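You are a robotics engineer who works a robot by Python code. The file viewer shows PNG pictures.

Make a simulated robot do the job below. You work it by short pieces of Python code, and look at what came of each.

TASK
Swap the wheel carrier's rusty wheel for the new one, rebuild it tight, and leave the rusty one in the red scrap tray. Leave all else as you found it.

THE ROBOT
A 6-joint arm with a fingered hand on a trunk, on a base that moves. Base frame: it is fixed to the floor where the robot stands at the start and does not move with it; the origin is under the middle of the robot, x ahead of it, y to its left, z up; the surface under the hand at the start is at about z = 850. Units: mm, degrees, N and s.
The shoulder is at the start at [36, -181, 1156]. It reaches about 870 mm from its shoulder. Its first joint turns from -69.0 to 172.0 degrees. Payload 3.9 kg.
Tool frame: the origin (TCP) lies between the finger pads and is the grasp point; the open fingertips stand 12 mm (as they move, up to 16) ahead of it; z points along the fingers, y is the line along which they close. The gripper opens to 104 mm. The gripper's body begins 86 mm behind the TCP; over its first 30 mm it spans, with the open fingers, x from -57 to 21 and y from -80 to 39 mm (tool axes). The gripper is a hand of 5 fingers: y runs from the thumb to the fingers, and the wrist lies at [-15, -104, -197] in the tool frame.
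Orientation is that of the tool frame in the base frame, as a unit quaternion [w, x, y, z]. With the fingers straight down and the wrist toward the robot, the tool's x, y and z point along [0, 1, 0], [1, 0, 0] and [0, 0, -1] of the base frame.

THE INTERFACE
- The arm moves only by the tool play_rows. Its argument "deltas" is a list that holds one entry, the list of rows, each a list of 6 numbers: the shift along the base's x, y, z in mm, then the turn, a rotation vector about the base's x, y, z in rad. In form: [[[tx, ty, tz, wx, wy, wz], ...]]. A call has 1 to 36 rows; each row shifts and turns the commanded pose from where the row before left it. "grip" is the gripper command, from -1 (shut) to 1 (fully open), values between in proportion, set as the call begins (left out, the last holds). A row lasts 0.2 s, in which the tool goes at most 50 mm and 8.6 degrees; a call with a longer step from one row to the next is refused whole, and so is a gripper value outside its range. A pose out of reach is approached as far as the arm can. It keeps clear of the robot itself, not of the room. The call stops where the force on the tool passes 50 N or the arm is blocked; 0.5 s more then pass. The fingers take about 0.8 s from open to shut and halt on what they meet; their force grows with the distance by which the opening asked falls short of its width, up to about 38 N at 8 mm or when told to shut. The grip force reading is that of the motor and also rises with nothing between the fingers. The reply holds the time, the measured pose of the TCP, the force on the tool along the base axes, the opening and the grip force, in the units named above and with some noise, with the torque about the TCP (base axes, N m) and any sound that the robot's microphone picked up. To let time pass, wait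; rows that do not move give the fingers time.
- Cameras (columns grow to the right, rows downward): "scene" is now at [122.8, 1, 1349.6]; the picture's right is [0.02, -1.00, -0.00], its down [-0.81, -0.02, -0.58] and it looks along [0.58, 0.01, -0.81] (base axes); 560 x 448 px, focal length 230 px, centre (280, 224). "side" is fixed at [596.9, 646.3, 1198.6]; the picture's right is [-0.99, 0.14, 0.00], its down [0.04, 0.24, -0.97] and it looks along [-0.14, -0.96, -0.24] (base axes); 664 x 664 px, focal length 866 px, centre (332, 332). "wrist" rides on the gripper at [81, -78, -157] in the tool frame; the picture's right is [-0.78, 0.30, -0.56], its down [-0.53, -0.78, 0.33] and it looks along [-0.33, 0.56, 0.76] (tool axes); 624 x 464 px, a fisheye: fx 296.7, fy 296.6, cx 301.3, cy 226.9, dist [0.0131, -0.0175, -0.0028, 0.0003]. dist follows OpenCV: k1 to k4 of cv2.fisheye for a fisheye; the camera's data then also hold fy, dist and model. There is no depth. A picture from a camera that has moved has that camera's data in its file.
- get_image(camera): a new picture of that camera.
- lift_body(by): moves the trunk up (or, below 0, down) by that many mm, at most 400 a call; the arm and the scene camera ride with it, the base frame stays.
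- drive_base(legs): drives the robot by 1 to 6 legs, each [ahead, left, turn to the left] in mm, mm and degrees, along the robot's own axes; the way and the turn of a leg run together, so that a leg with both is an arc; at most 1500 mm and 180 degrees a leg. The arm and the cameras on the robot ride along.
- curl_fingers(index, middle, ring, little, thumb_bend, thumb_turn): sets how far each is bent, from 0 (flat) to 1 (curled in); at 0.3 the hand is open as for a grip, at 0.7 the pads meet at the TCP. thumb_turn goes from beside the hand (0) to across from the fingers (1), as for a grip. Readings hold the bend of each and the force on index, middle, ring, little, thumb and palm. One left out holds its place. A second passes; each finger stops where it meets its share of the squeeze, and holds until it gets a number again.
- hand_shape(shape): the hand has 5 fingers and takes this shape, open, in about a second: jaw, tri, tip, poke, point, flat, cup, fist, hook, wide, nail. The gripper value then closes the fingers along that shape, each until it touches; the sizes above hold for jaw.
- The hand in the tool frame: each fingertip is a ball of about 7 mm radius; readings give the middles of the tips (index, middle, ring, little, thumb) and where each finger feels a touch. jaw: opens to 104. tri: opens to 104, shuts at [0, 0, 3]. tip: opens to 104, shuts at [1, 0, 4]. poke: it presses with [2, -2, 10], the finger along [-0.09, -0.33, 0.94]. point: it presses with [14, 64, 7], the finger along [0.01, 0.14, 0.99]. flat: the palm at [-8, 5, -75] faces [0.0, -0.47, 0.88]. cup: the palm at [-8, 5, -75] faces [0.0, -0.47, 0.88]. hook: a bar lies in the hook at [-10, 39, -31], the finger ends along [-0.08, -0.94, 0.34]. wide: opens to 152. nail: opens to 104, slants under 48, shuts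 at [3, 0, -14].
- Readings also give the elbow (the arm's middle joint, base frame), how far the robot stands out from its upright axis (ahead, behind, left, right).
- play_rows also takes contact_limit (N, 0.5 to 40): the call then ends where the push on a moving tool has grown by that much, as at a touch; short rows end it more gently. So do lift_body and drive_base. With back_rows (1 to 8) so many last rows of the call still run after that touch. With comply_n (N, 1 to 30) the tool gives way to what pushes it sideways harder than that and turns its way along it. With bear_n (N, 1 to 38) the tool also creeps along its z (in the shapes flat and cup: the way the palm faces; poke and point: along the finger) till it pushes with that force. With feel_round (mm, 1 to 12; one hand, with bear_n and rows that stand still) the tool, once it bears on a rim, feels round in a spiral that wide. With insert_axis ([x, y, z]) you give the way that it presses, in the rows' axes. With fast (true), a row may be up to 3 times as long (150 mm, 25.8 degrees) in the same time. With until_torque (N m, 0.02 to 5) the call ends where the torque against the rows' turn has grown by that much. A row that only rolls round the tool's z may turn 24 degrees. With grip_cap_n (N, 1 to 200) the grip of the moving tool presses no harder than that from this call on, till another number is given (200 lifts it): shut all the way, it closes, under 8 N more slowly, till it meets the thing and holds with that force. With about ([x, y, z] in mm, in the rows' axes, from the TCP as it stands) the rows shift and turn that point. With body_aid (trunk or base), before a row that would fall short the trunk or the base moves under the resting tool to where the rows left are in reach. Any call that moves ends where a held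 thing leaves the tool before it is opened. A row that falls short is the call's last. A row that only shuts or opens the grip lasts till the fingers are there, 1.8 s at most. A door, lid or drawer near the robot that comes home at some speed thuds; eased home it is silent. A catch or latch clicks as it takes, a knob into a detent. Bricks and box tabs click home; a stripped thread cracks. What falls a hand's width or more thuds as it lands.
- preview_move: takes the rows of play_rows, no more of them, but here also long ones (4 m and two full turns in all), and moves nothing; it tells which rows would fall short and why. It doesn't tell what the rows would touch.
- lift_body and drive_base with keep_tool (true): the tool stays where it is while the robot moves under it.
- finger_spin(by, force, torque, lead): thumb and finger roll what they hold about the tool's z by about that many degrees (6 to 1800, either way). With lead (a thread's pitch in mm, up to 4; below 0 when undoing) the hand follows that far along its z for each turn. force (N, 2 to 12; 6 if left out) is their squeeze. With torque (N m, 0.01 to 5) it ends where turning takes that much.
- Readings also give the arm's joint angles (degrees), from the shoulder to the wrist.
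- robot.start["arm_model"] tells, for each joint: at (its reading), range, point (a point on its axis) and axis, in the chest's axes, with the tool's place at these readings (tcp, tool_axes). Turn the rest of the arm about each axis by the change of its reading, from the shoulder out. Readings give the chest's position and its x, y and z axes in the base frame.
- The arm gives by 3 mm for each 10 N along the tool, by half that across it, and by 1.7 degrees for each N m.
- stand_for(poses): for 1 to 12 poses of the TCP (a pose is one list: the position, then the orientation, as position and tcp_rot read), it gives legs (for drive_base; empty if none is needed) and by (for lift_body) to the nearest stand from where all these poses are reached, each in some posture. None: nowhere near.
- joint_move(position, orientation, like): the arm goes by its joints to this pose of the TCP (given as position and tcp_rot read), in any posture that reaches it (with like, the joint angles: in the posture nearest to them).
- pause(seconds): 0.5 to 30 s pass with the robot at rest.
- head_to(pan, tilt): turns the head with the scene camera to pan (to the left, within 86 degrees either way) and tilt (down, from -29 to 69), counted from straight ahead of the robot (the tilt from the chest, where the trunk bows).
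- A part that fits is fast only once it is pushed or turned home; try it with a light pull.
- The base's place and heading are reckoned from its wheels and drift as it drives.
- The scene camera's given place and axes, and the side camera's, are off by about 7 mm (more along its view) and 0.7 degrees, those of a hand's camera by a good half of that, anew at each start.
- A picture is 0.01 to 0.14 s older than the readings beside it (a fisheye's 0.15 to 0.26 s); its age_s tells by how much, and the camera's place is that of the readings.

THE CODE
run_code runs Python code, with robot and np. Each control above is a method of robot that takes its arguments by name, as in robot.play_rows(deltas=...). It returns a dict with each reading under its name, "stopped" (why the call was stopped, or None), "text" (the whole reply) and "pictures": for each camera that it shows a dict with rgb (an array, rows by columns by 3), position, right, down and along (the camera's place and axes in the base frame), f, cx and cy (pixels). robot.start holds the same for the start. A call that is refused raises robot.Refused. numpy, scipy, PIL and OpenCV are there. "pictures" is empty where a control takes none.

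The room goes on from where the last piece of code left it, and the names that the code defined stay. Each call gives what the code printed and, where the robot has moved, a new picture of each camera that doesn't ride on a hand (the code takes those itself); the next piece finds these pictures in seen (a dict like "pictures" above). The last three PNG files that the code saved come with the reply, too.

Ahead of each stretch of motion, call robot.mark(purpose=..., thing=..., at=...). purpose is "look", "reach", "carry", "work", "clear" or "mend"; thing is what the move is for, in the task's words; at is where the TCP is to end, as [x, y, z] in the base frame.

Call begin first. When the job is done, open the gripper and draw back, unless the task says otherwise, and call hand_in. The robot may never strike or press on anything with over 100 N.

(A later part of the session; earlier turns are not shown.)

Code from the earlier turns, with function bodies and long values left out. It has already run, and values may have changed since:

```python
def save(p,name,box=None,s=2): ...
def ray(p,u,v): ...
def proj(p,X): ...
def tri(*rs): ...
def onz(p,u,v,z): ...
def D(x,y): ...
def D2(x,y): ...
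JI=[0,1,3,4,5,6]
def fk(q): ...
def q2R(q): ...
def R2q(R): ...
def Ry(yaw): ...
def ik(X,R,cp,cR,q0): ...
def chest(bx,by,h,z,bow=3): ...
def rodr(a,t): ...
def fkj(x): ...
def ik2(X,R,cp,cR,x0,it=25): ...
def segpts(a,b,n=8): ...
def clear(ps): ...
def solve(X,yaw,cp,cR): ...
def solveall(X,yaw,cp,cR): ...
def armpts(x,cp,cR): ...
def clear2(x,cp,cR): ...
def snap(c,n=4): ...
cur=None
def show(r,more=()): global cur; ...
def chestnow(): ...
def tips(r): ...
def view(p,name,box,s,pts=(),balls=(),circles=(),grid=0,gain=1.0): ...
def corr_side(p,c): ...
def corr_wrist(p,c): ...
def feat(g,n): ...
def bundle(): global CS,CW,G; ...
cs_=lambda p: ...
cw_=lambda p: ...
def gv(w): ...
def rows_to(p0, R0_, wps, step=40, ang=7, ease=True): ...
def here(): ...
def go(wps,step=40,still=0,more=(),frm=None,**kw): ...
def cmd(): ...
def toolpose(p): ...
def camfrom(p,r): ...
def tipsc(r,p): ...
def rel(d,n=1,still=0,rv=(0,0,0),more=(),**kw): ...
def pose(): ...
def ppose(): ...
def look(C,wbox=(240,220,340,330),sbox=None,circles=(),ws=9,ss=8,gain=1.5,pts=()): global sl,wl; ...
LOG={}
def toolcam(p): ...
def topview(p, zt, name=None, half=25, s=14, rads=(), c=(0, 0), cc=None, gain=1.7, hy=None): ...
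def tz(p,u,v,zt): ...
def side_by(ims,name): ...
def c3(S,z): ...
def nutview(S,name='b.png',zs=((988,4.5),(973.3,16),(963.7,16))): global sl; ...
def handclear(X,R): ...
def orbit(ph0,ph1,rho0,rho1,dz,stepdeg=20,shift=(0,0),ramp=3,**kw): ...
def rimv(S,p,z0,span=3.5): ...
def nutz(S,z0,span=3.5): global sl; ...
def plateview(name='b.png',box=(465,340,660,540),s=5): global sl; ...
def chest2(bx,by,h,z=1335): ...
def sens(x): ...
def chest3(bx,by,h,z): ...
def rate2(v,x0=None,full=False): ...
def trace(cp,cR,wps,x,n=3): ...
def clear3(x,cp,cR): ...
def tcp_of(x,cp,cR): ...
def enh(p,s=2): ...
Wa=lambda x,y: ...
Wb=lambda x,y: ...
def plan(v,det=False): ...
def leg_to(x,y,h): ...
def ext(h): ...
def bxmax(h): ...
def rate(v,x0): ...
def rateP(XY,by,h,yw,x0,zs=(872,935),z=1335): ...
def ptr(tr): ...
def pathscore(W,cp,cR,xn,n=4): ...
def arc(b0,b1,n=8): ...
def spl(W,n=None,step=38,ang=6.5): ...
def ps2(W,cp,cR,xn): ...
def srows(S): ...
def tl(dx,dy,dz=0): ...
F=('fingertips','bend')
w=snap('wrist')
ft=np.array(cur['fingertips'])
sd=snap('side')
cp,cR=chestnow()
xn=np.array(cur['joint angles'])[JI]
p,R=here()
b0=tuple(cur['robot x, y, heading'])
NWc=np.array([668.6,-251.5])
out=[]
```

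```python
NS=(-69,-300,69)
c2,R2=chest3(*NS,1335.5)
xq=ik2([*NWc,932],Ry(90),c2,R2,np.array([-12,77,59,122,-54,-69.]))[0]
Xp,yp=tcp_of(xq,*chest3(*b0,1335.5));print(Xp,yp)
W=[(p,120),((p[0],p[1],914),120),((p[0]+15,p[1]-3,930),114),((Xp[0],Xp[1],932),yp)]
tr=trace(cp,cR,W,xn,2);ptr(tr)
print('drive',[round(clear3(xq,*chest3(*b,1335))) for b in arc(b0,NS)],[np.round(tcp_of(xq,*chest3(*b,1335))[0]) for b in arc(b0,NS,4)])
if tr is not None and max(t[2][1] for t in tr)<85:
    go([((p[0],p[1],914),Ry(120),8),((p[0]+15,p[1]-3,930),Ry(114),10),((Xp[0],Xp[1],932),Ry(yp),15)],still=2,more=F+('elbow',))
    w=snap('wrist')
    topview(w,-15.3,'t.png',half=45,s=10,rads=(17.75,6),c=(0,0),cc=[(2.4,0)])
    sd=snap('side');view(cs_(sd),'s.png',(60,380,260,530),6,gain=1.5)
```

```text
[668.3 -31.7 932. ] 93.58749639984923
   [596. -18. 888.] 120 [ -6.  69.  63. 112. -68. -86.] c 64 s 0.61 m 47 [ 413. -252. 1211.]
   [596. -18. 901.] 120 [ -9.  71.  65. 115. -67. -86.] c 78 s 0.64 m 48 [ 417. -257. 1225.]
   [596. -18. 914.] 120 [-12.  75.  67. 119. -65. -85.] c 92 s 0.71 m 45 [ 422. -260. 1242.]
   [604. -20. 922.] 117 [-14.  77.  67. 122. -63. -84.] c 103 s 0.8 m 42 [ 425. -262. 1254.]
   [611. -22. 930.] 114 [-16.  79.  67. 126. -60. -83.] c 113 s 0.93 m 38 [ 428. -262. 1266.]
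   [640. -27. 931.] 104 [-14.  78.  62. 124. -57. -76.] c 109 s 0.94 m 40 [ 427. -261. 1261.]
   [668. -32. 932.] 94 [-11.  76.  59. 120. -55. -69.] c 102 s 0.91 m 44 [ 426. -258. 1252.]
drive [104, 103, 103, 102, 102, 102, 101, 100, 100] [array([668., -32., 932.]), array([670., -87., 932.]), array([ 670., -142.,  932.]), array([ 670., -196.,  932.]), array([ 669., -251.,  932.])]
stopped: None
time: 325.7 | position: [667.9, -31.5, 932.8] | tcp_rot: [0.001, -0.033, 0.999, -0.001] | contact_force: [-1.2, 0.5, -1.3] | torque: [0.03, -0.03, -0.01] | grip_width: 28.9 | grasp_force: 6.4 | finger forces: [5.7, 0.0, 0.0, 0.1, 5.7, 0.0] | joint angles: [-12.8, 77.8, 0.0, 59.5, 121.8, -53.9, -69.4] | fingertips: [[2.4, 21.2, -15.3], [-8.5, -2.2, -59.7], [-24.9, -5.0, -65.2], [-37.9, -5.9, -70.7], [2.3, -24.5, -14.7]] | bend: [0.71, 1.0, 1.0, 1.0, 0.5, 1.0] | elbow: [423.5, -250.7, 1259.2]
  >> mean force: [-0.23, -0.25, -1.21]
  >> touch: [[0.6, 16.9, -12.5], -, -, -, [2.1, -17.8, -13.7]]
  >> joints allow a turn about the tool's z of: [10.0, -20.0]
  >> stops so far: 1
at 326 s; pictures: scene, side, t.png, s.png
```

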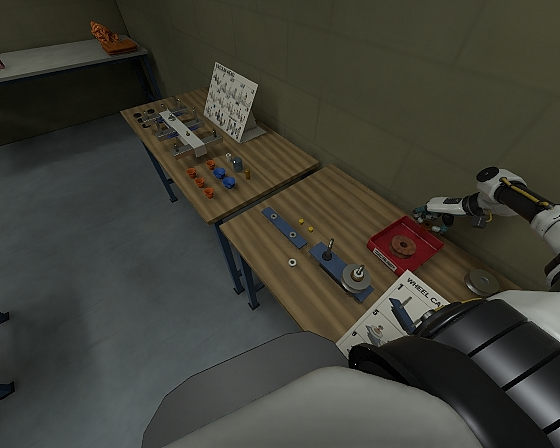

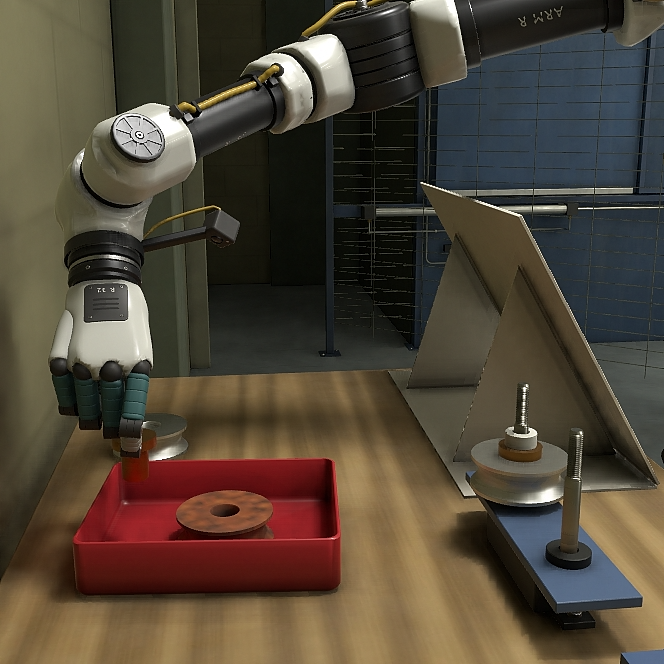

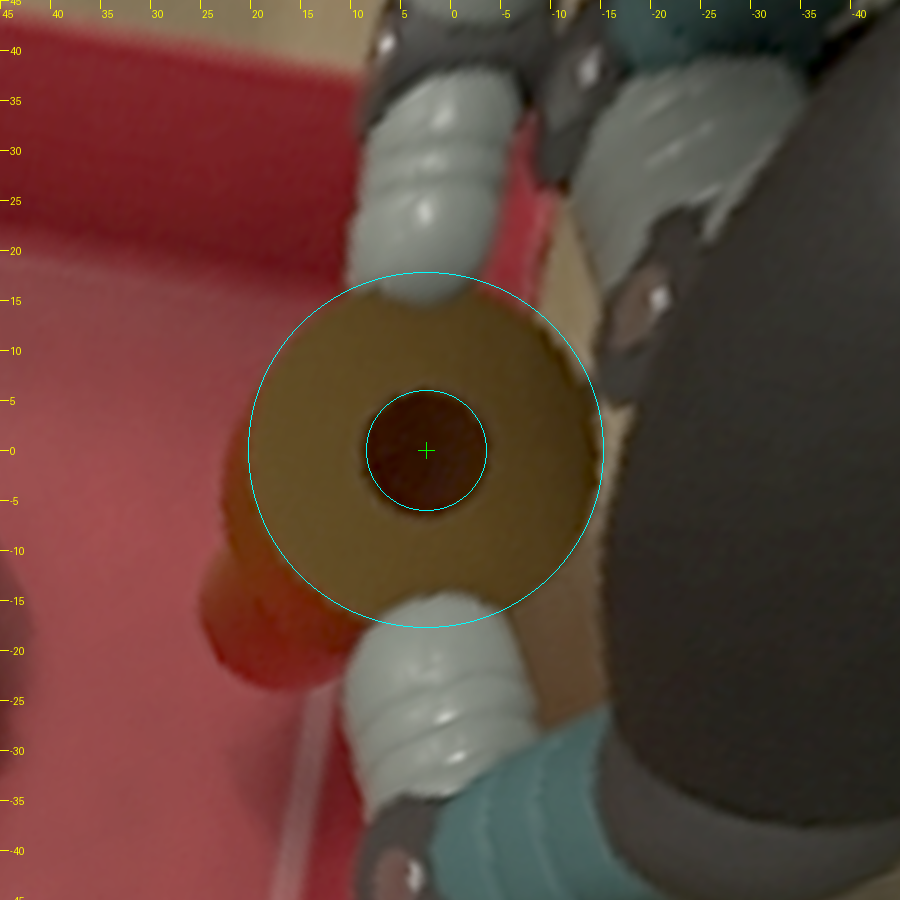

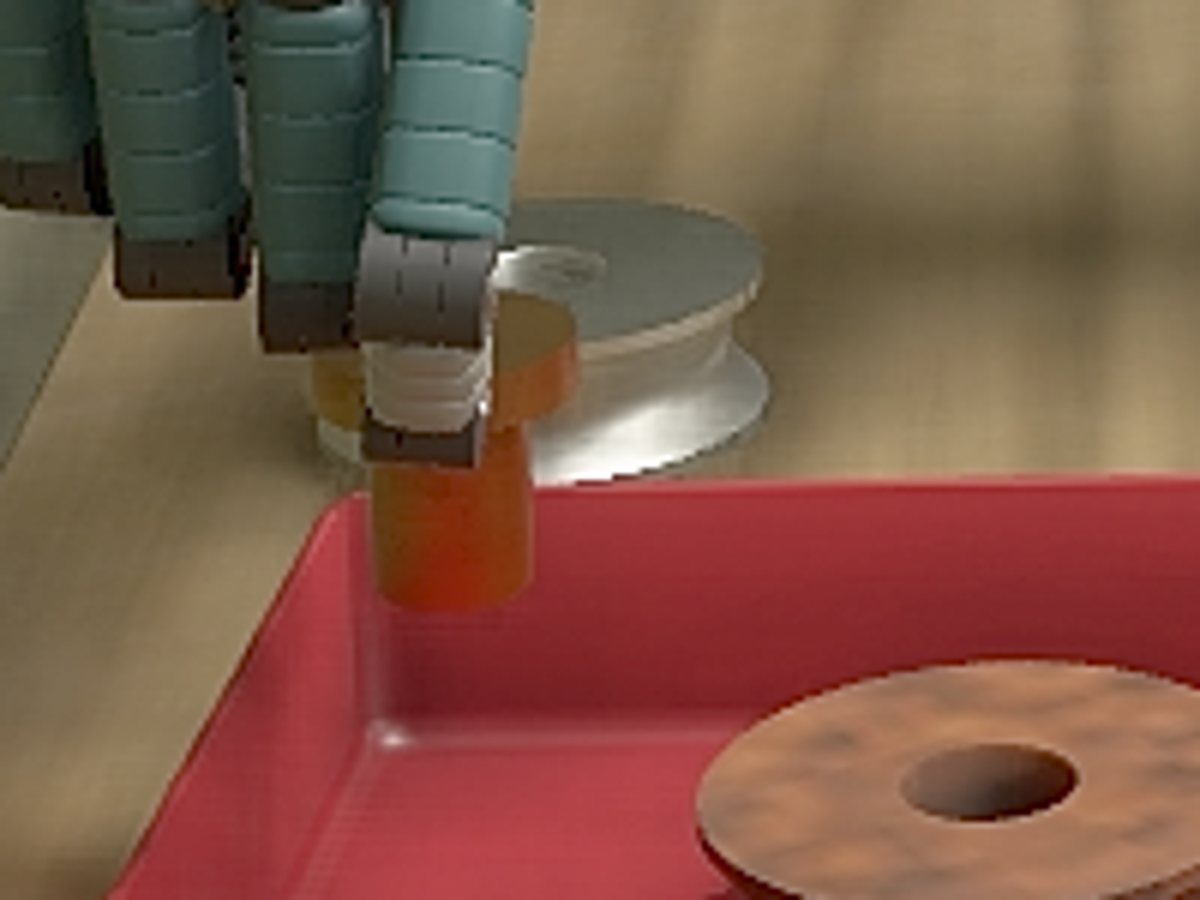

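```python
LOG['bush']=(here(),w,sd)
leg=leg_to(-70,-301,69);print(leg)
r=robot.drive_base(legs=[leg]);show(r,('elbow','chest position','robot x, y, heading'))
w=snap('wrist');p,R=here()
topview(w,p[2]-878.5,'t.png',half=60,s=8,rads=(40,11),c=(0,0),cc=[(2.4,0)])
topview(w,-15.3,'t2.png',half=45,s=10,rads=(17.75,6),c=(0,0),cc=[(2.4,0)])
sd=snap('side');view(cs_(sd),'s.png',(60,340,260,490),6,gain=1.5)
```

```text
[-166.65852034613732, -52.423544660215484, -3.5999999999999943]
stopped: None
time: 327.3 | position: [666.5, -254.9, 933.8] | tcp_rot: [0.002, -0.002, 1.0, 0.001] | contact_force: [0.6, -0.6, -1.4] | torque: [0.04, -0.01, -0.05] | grip_width: 28.8 | grasp_force: 6.0 | finger forces: [6.1, 0.0, 0.1, 0.0, 6.1, 0.1] | joint angles: [-12.6, 77.7, 0.0, 60.0, 121.2, -53.7, -68.7] | elbow: [407.6, -461.4, 1263.5] | chest position: [-74.9, -337.2, 1335.3] | robot x, y, heading: [-70.9, -305.2, 68.8]
  >> touch: [[1.0, 15.4, -12.7], -, -, -, [2.0, -17.7, -13.7]]
  >> stops so far: 1
at 327 s; pictures: scene, side, t.png, t2.png, s.png
```

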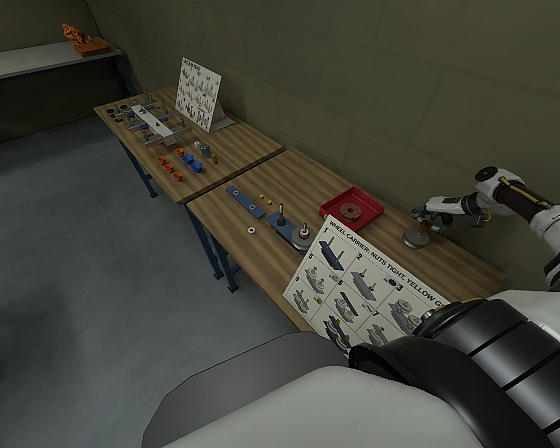

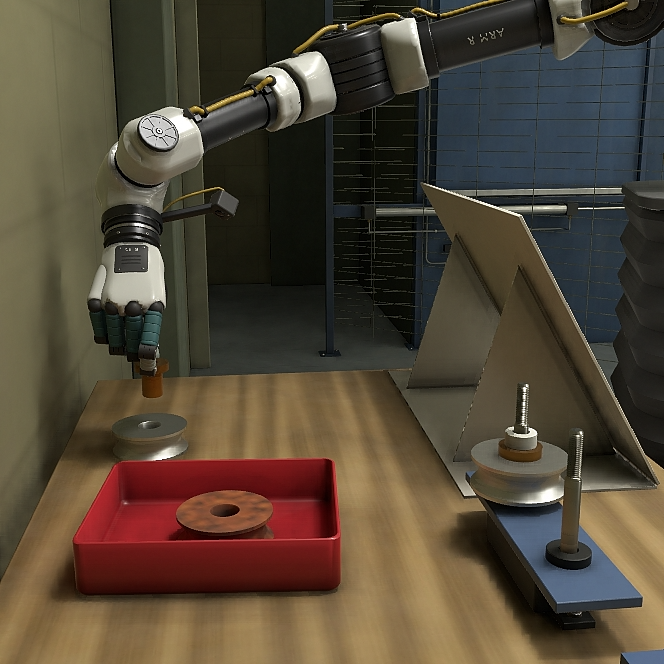

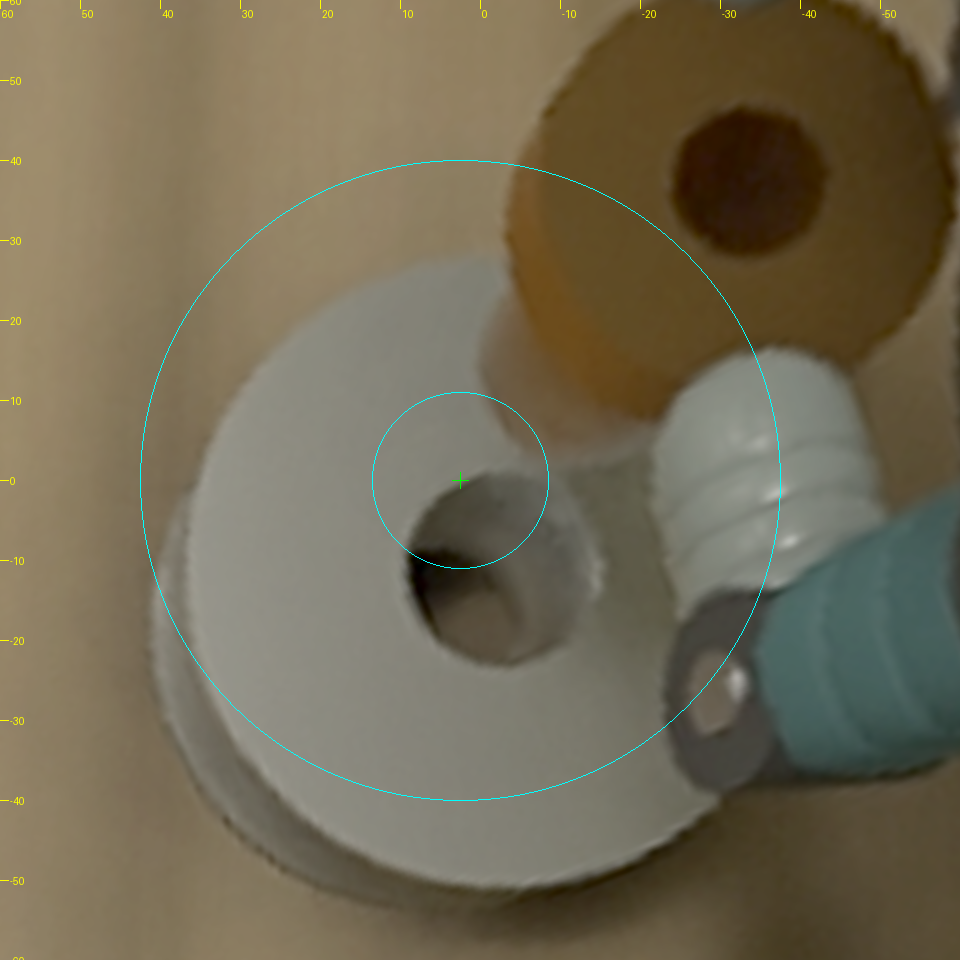

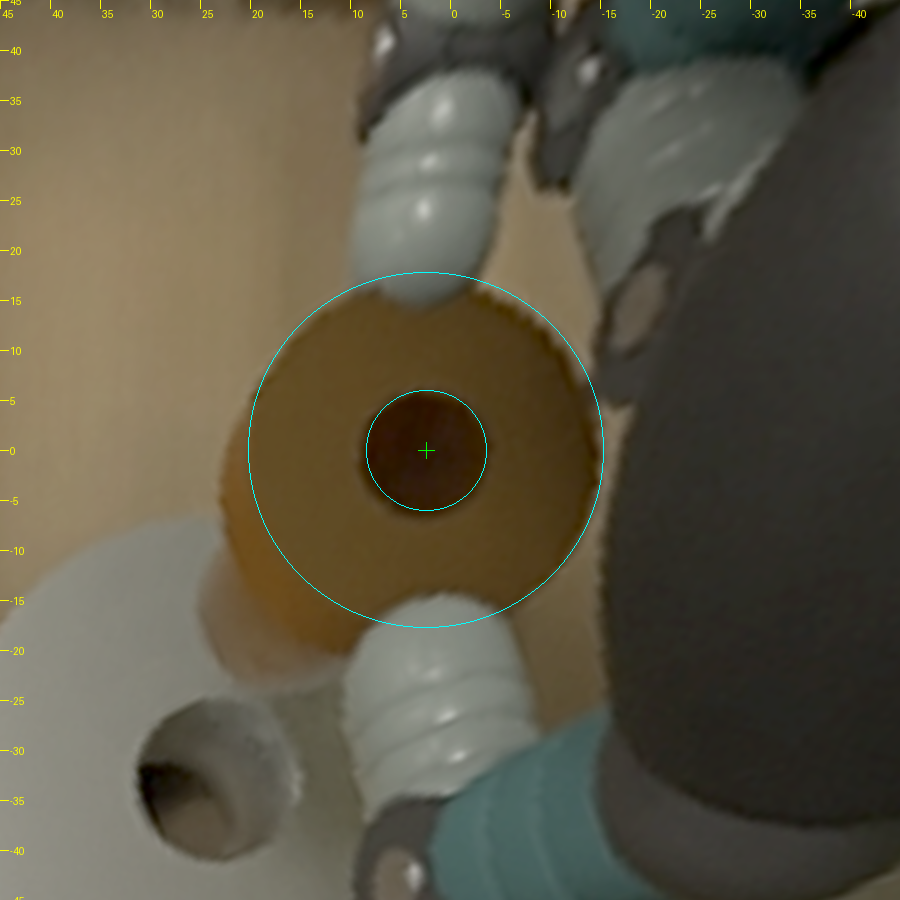

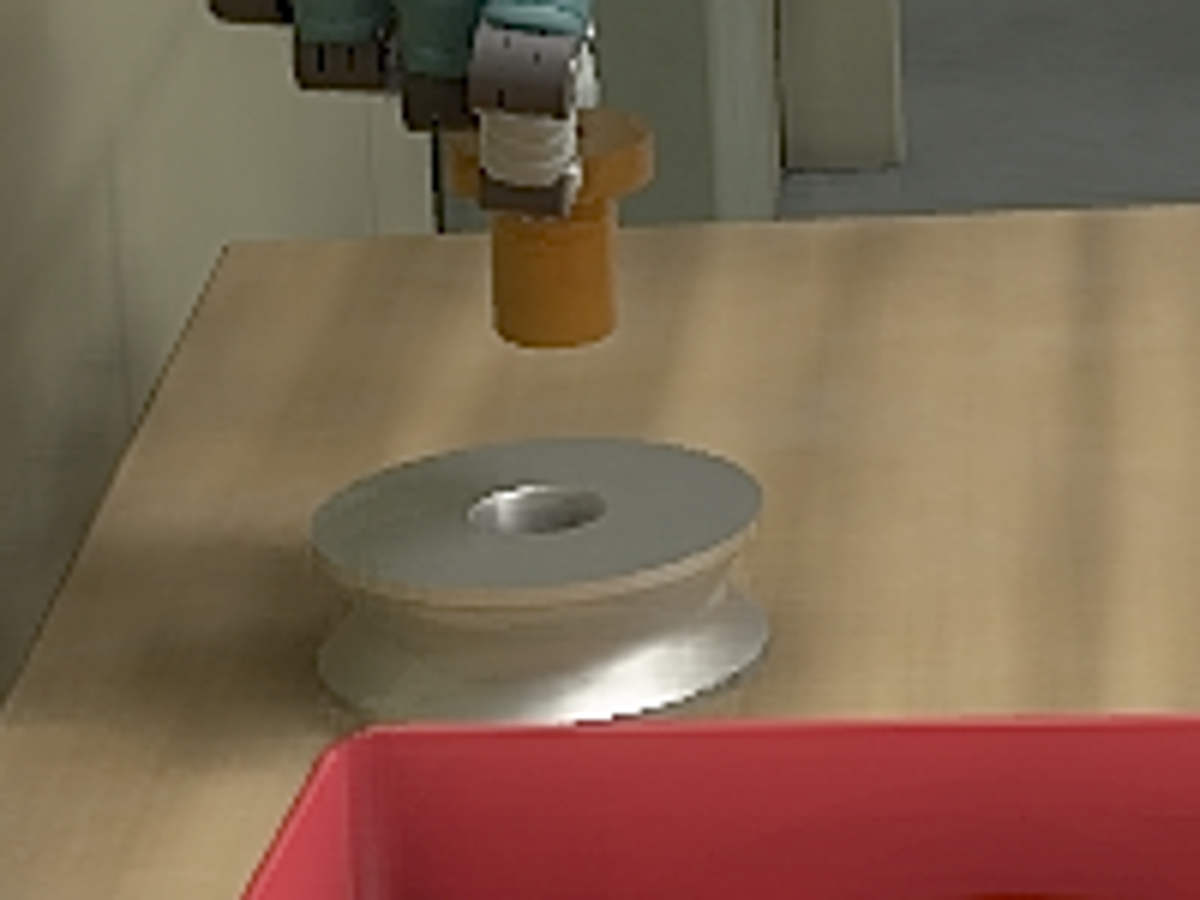

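```python
topview(w,20,'t2.png',half=30,s=14,rads=(10.75,),c=(0,0),cc=[(2.4,-0.3)])
rel(tl(-3.0-2.4,-11.3+0.3,-27),4,still=3,more=('elbow',))
w=snap('wrist');p,R=here()
topview(w,p[2]-878.0,'t.png',half=50,s=10,rads=(40,12),c=(0,0),cc=[(2.4,-0.3)])
sd=snap('side');view(cs_(sd),'s.png',(90,360,220,470),9,gain=1.5)
```

```text
stopped: None
time: 328.8 | position: [673.6, -262.1, 905.6] | tcp_rot: [0.001, -0.002, 1.0, -0.001] | contact_force: [-0.3, 0.8, -0.9] | torque: [0.01, 0.0, 0.0] | grip_width: 28.8 | grasp_force: 5.8 | finger forces: [6.1, 0.0, 0.0, 0.1, 5.9, 0.0] | joint angles: [-3.4, 70.7, 0.0, 52.0, 112.7, -59.2, -72.7] | elbow: [401.7, -447.1, 1224.4]
  >> mean force: [0.13, 0.24, -1.62]
  >> touch: [[0.9, 15.9, -12.9], -, -, -, [1.7, -18.5, -13.4]]
  >> joints allow a turn about the tool's z of: [30.0, -10.0]
  >> stops so far: 1
at 329 s; pictures: scene, side, t2.png, t.png, s.png
```

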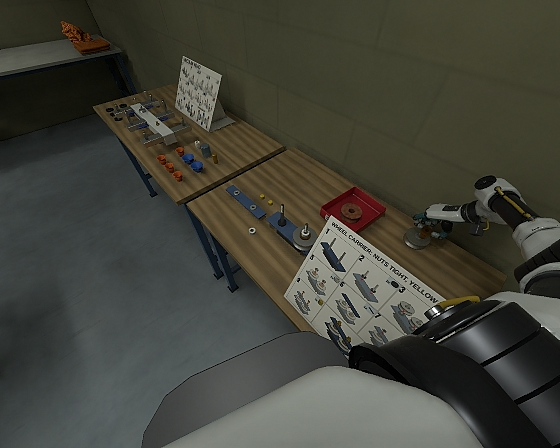

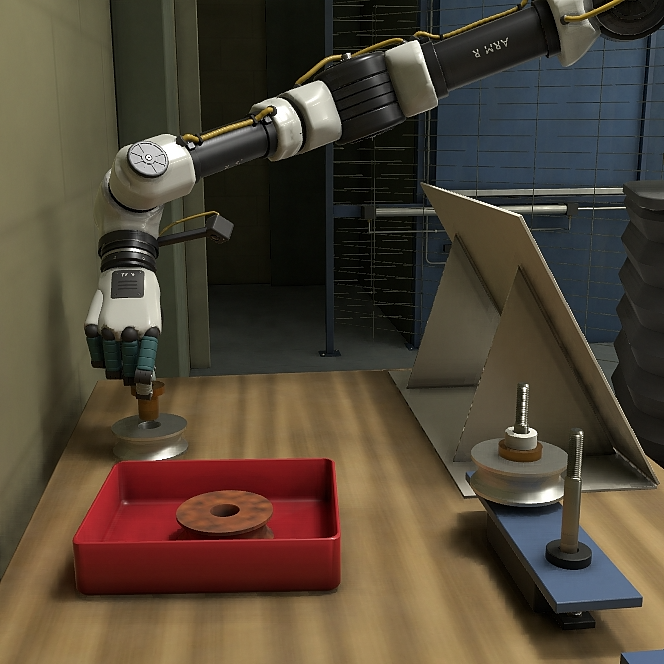

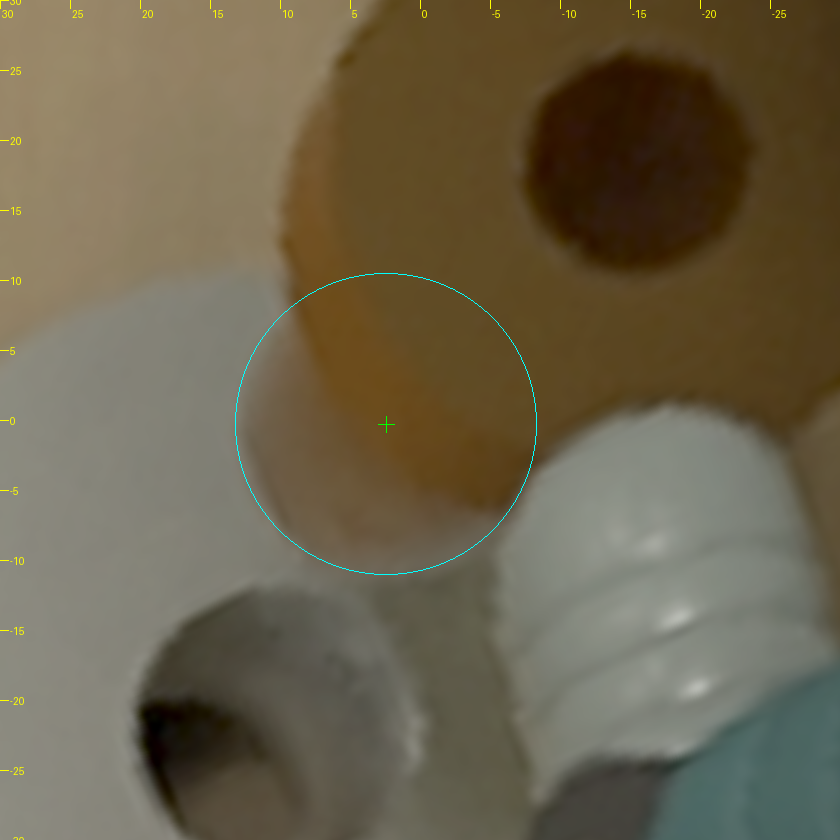

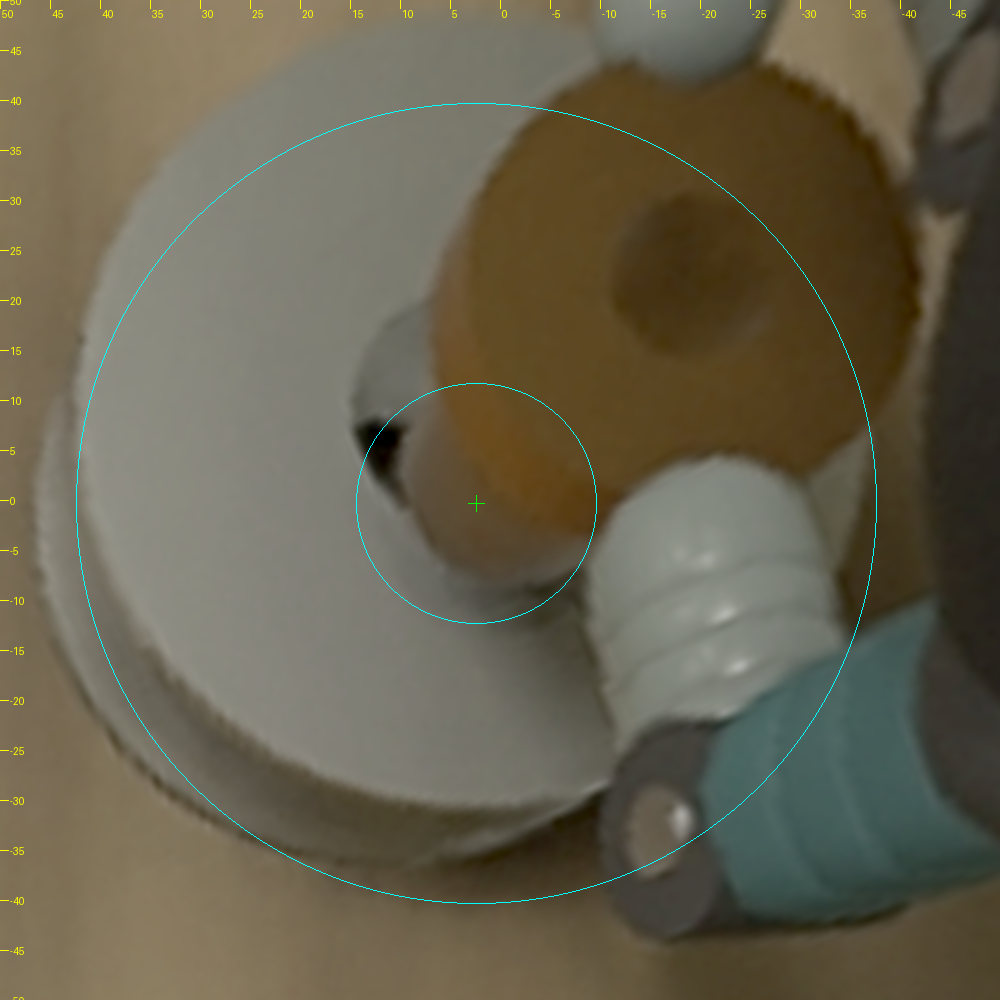

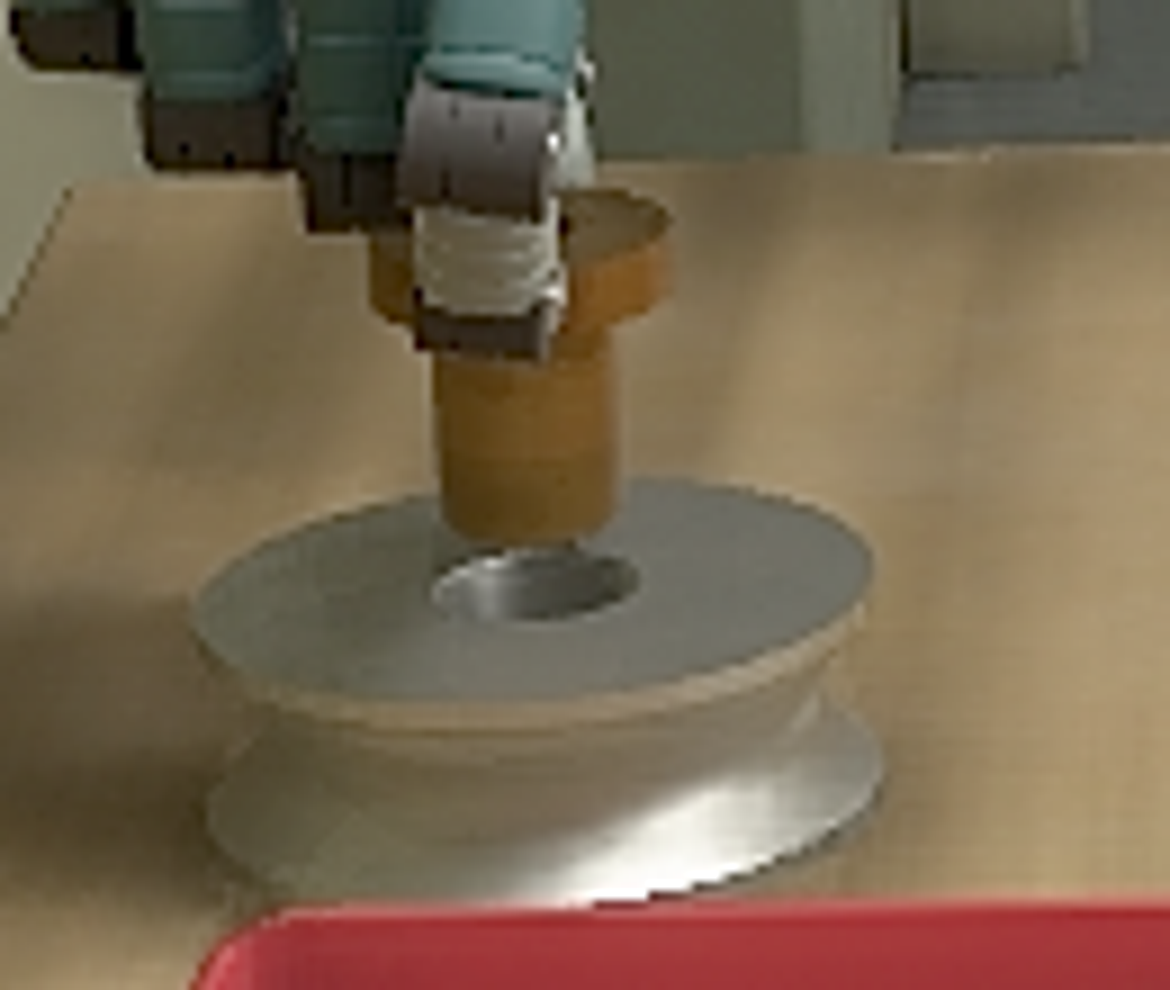

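```python
rel(tl(0.3,8.9,-3.5),2,still=3,more=('elbow','robot x, y, heading'))
w=snap('wrist');p,R=here()
topview(w,p[2]-878.0,'t.png',half=50,s=10,rads=(40,12),c=(0,0),cc=[(2.4,-0.3)])
sd=snap('side');view(cs_(sd),'s.png',(90,360,220,470),9,gain=1.5)
```

```text
stopped: None
time: 329.9 | position: [672.5, -253.1, 902.0] | tcp_rot: [0.001, -0.002, 1.0, -0.001] | contact_force: [-0.1, 0.4, -0.8] | torque: [-0.03, 0.03, -0.02] | grip_width: 28.8 | grasp_force: 5.2 | finger forces: [6.0, 0.0, 0.0, 0.1, 6.1, 0.1] | joint angles: [-1.2, 69.2, 0.0, 52.1, 109.6, -59.6, -71.5] | elbow: [402.1, -441.9, 1218.3] | robot x, y, heading: [-70.9, -305.2, 68.8]
  >> mean force: [-0.09, -0.17, -1.19]
  >> touch: [[1.1, 16.6, -11.9], -, -, -, [1.2, -18.0, -13.6]]
  >> joints allow a turn about the tool's z of: [30.0, -10.0]
  >> stops so far: 1
at 330 s; pictures: scene, side, t.png, s.png
```

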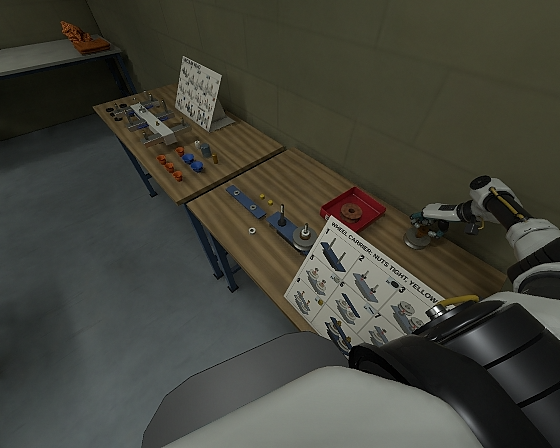

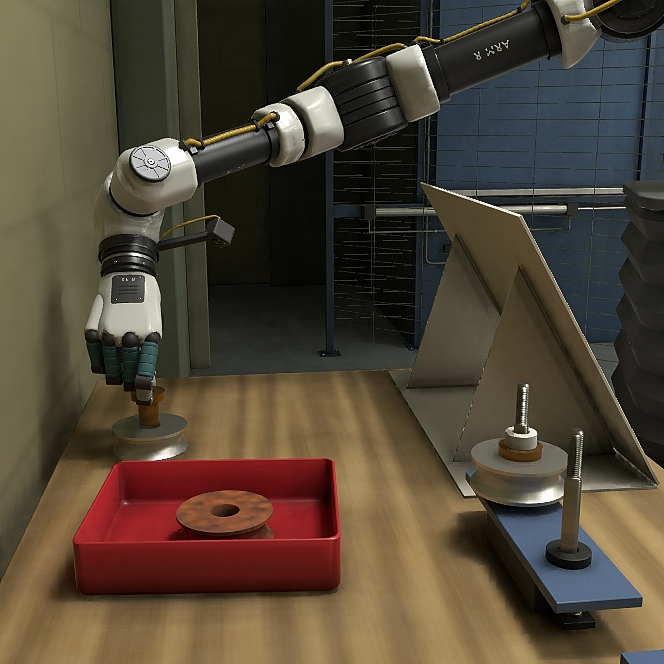

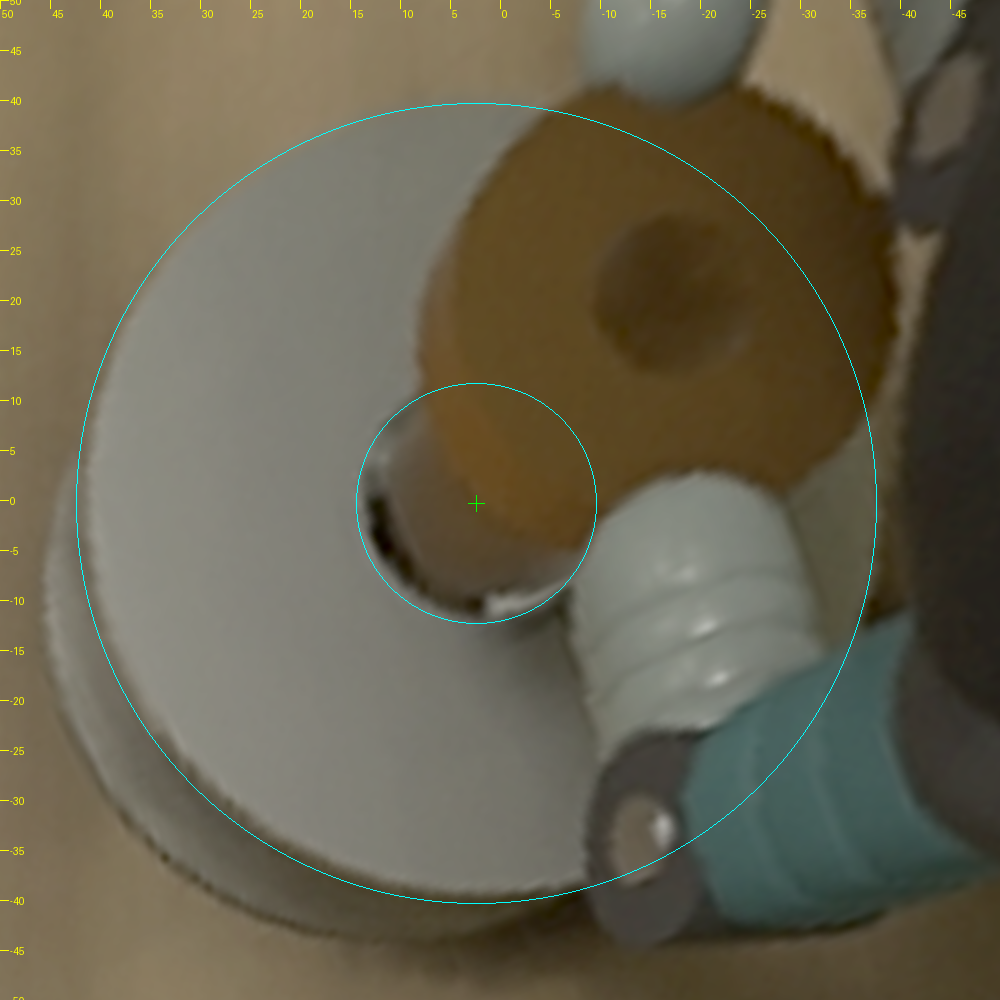

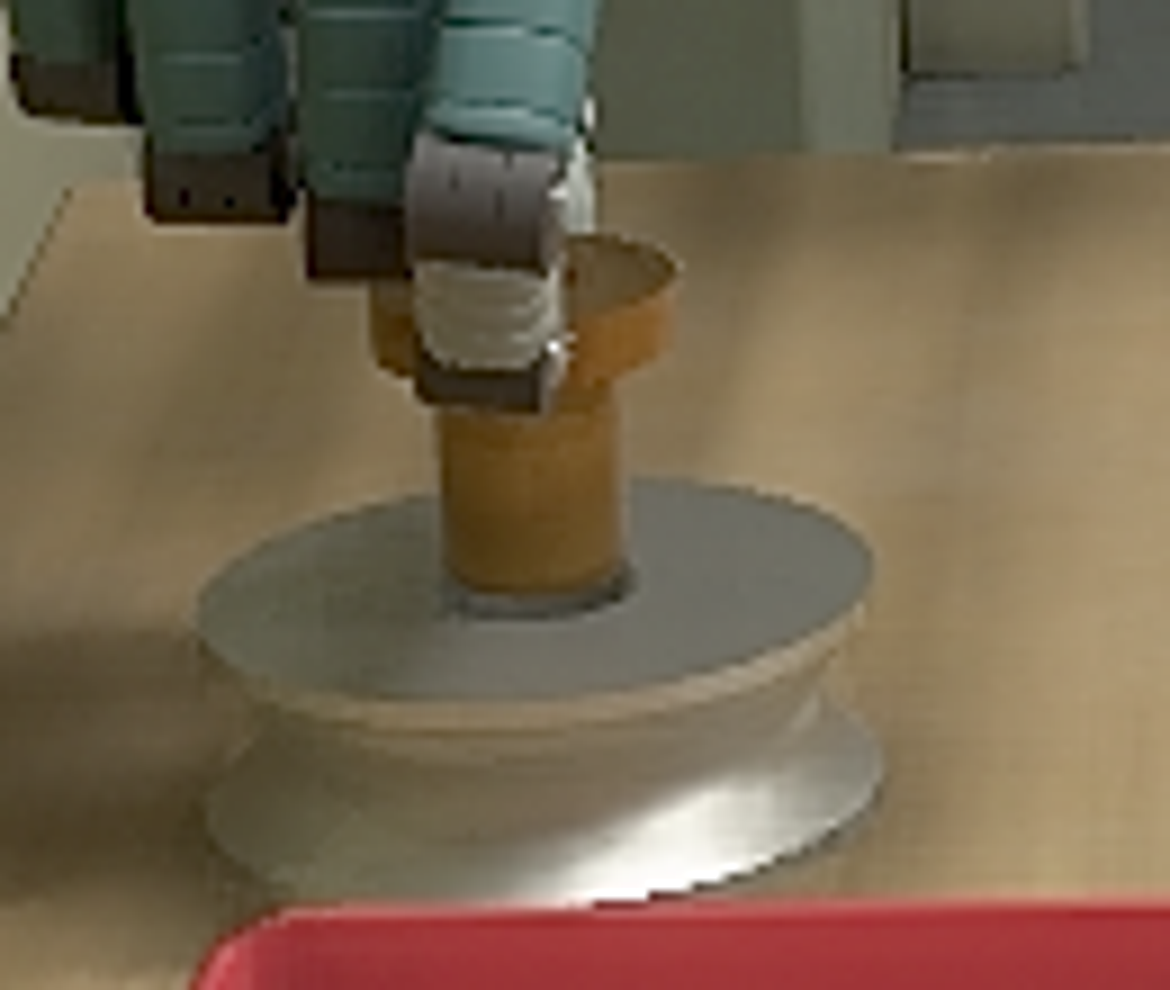

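```python
rel((0,0,-34),12,contact_limit=2.5,more=('elbow',))
w=snap('wrist');p,R=here()
topview(w,p[2]-878.0,'t.png',half=50,s=10,rads=(40,12),c=(0,0),cc=[(2.4,-0.3)])
sd=snap('side');view(cs_(sd),'s.png',(90,360,220,470),9,gain=1.5)
```

```text
stopped: stopped in row 12: the force on the tool changed by as much as was asked; the commanded pose now lies on the row's line, as far along as the tool got
time: 333.0 | position: [673.6, -252.3, 871.6] | tcp_rot: [0.001, -0.002, 1.0, -0.001] | contact_force: [0.3, -0.5, 0.1] | torque: [0.04, -0.02, -0.01] | grip_width: 28.8 | grasp_force: 5.7 | finger forces: [6.3, 0.0, 0.0, 0.0, 6.1, 0.0] | joint angles: [8.3, 63.0, 0.0, 42.9, 101.7, -63.2, -76.6] | elbow: [396.5, -412.4, 1193.5]
  >> touch: [[1.4, 16.1, -12.1], -, -, -, [1.8, -18.1, -14.4]]
  >> joints allow a turn about the tool's z of: [30.0, 0.0]
  >> stops so far: 1
  >> stopped in row 12: the force on the tool changed by as much as was asked; the commanded pose now lies on the row's line, as far along as the tool got
at 333 s; pictures: scene, side, t.png, s.png
```

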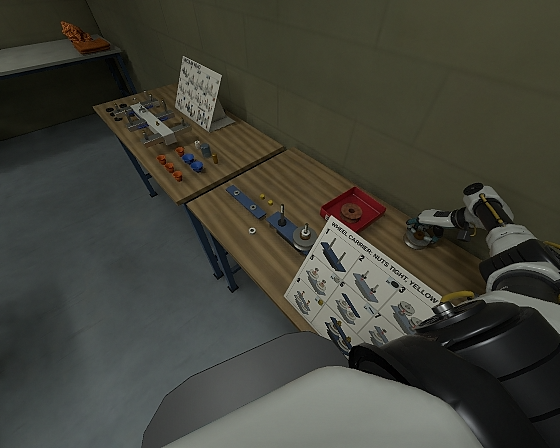

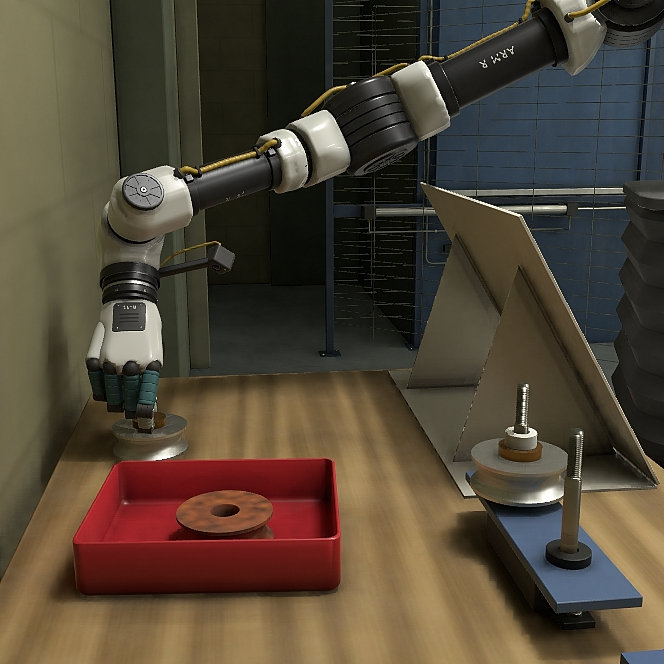

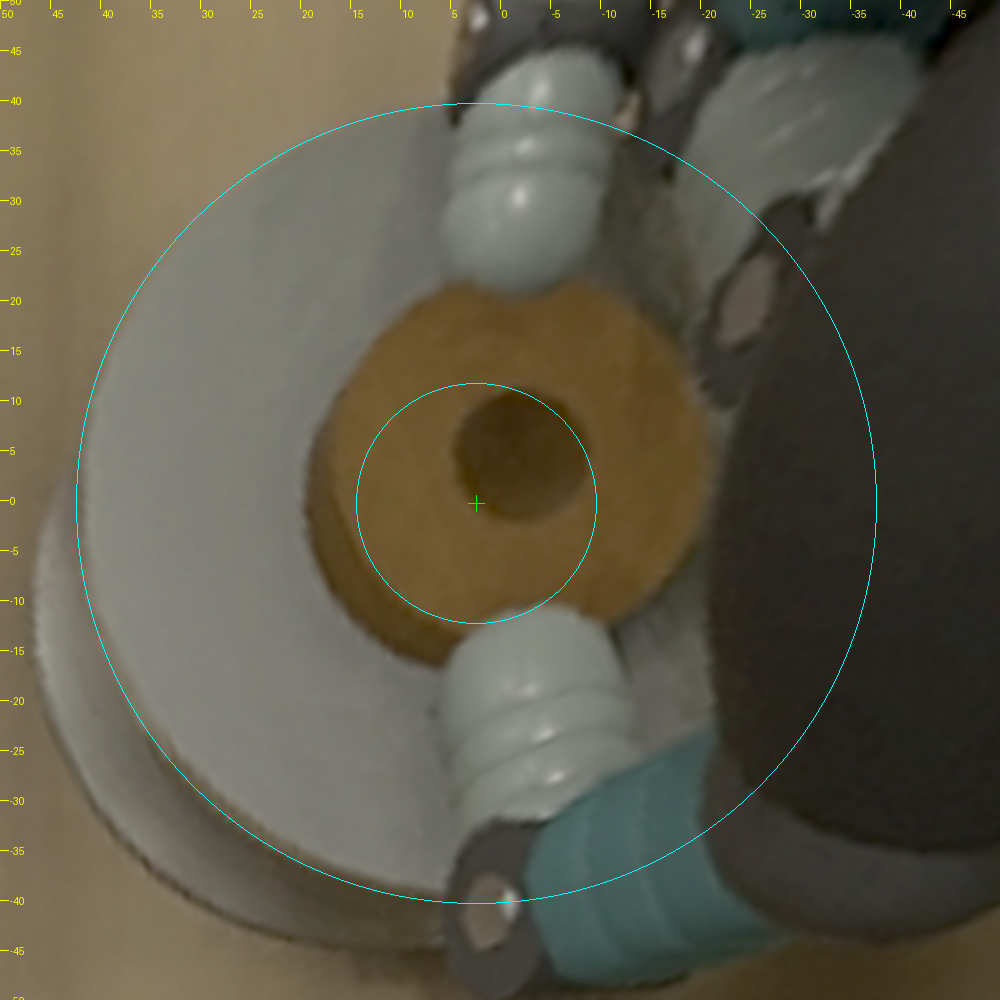

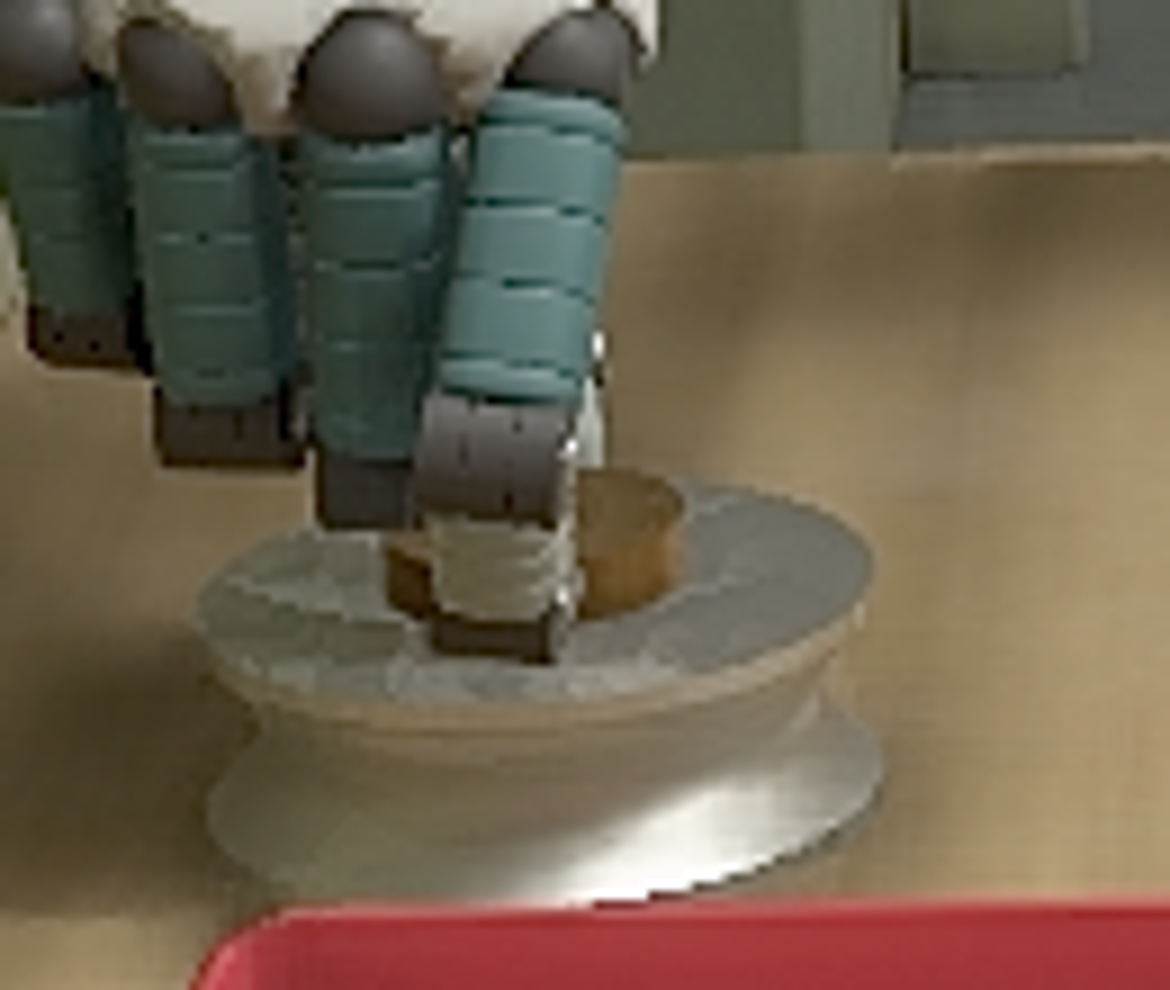

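```python
robot.mark(purpose='clear',thing='bronze bush in the new wheel',at=[673,-252,903])
rel((0,0,0.5),1,still=1,grip=gv(44),more=('elbow',))
rel((0,0,30),3,more=('elbow',))
robot.mark(purpose='reach',thing='new wheel',at=[673,-252,872])
show(robot.hand_shape(shape='tri'),F)
w=snap('wrist');p,R=here()
topview(w,p[2]-878.0,'t.png',half=60,s=8,rads=(40,17.75),c=(0,0),cc=[(1.5,-0.5)])
```

```text
stopped: None
time: 334.5 | position: [673.6, -252.3, 871.9] | tcp_rot: [0.001, -0.002, 1.0, -0.001] | contact_force: [0.0, 0.6, -0.6] | torque: [0.02, 0.02, -0.01] | grip_width: 44.5 | grasp_force: 0.1 | finger forces: [0.5, 0.1, 0.0, 0.0, 0.0, 0.0] | joint angles: [8.3, 63.0, 0.0, 42.9, 101.7, -63.2, -76.6] | elbow: [396.5, -412.4, 1193.5]
  >> touch: [[3.5, 26.9, -6.2], -, -, -, -]
  >> joints allow a turn about the tool's z of: [30.0, 0.0]
  >> stops so far: 1
stopped: None
time: 335.6 | position: [672.2, -254.8, 901.9] | tcp_rot: [0.002, -0.002, 1.0, -0.002] | contact_force: [0.0, 0.1, 0.0] | torque: [-0.02, -0.02, 0.01] | grip_width: 43.7 | grasp_force: 0.0 | finger forces: [0.0, 0.1, 0.0, 0.0, 0.0, 0.0] | joint angles: [-1.6, 69.5, 0.0, 52.3, 110.1, -59.5, -71.5] | elbow: [401.6, -442.8, 1220.7]
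  >> joints allow a turn about the tool's z of: [30.0, -10.0]
  >> stops so far: 1
stopped: None
time: 336.5 | position: [672.2, -254.6, 901.6] | tcp_rot: [0.001, -0.002, 1.0, -0.001] | contact_force: [-0.4, 0.0, 0.0] | torque: [-0.03, -0.06, -0.03] | grip_width: 95.5 | grasp_force: 0.2 | finger forces: [0.1, 0.1, 0.0, 0.0, 0.0, 0.1] | joint angles: [-1.5, 69.4, 0.0, 52.2, 110.1, -59.5, -71.6] | fingertips: [[8.0, 56.1, 4.7], [-8.3, 54.1, 3.9], [-24.6, -6.9, -55.7], [-36.6, -8.8, -62.5], [-0.1, -58.9, 2.1]] | bend: [0.31, 0.34, 0.95, 0.96, 0.33, 0.97]
  >> stops so far: 1
at 337 s; pictures: scene, side, t.png
```

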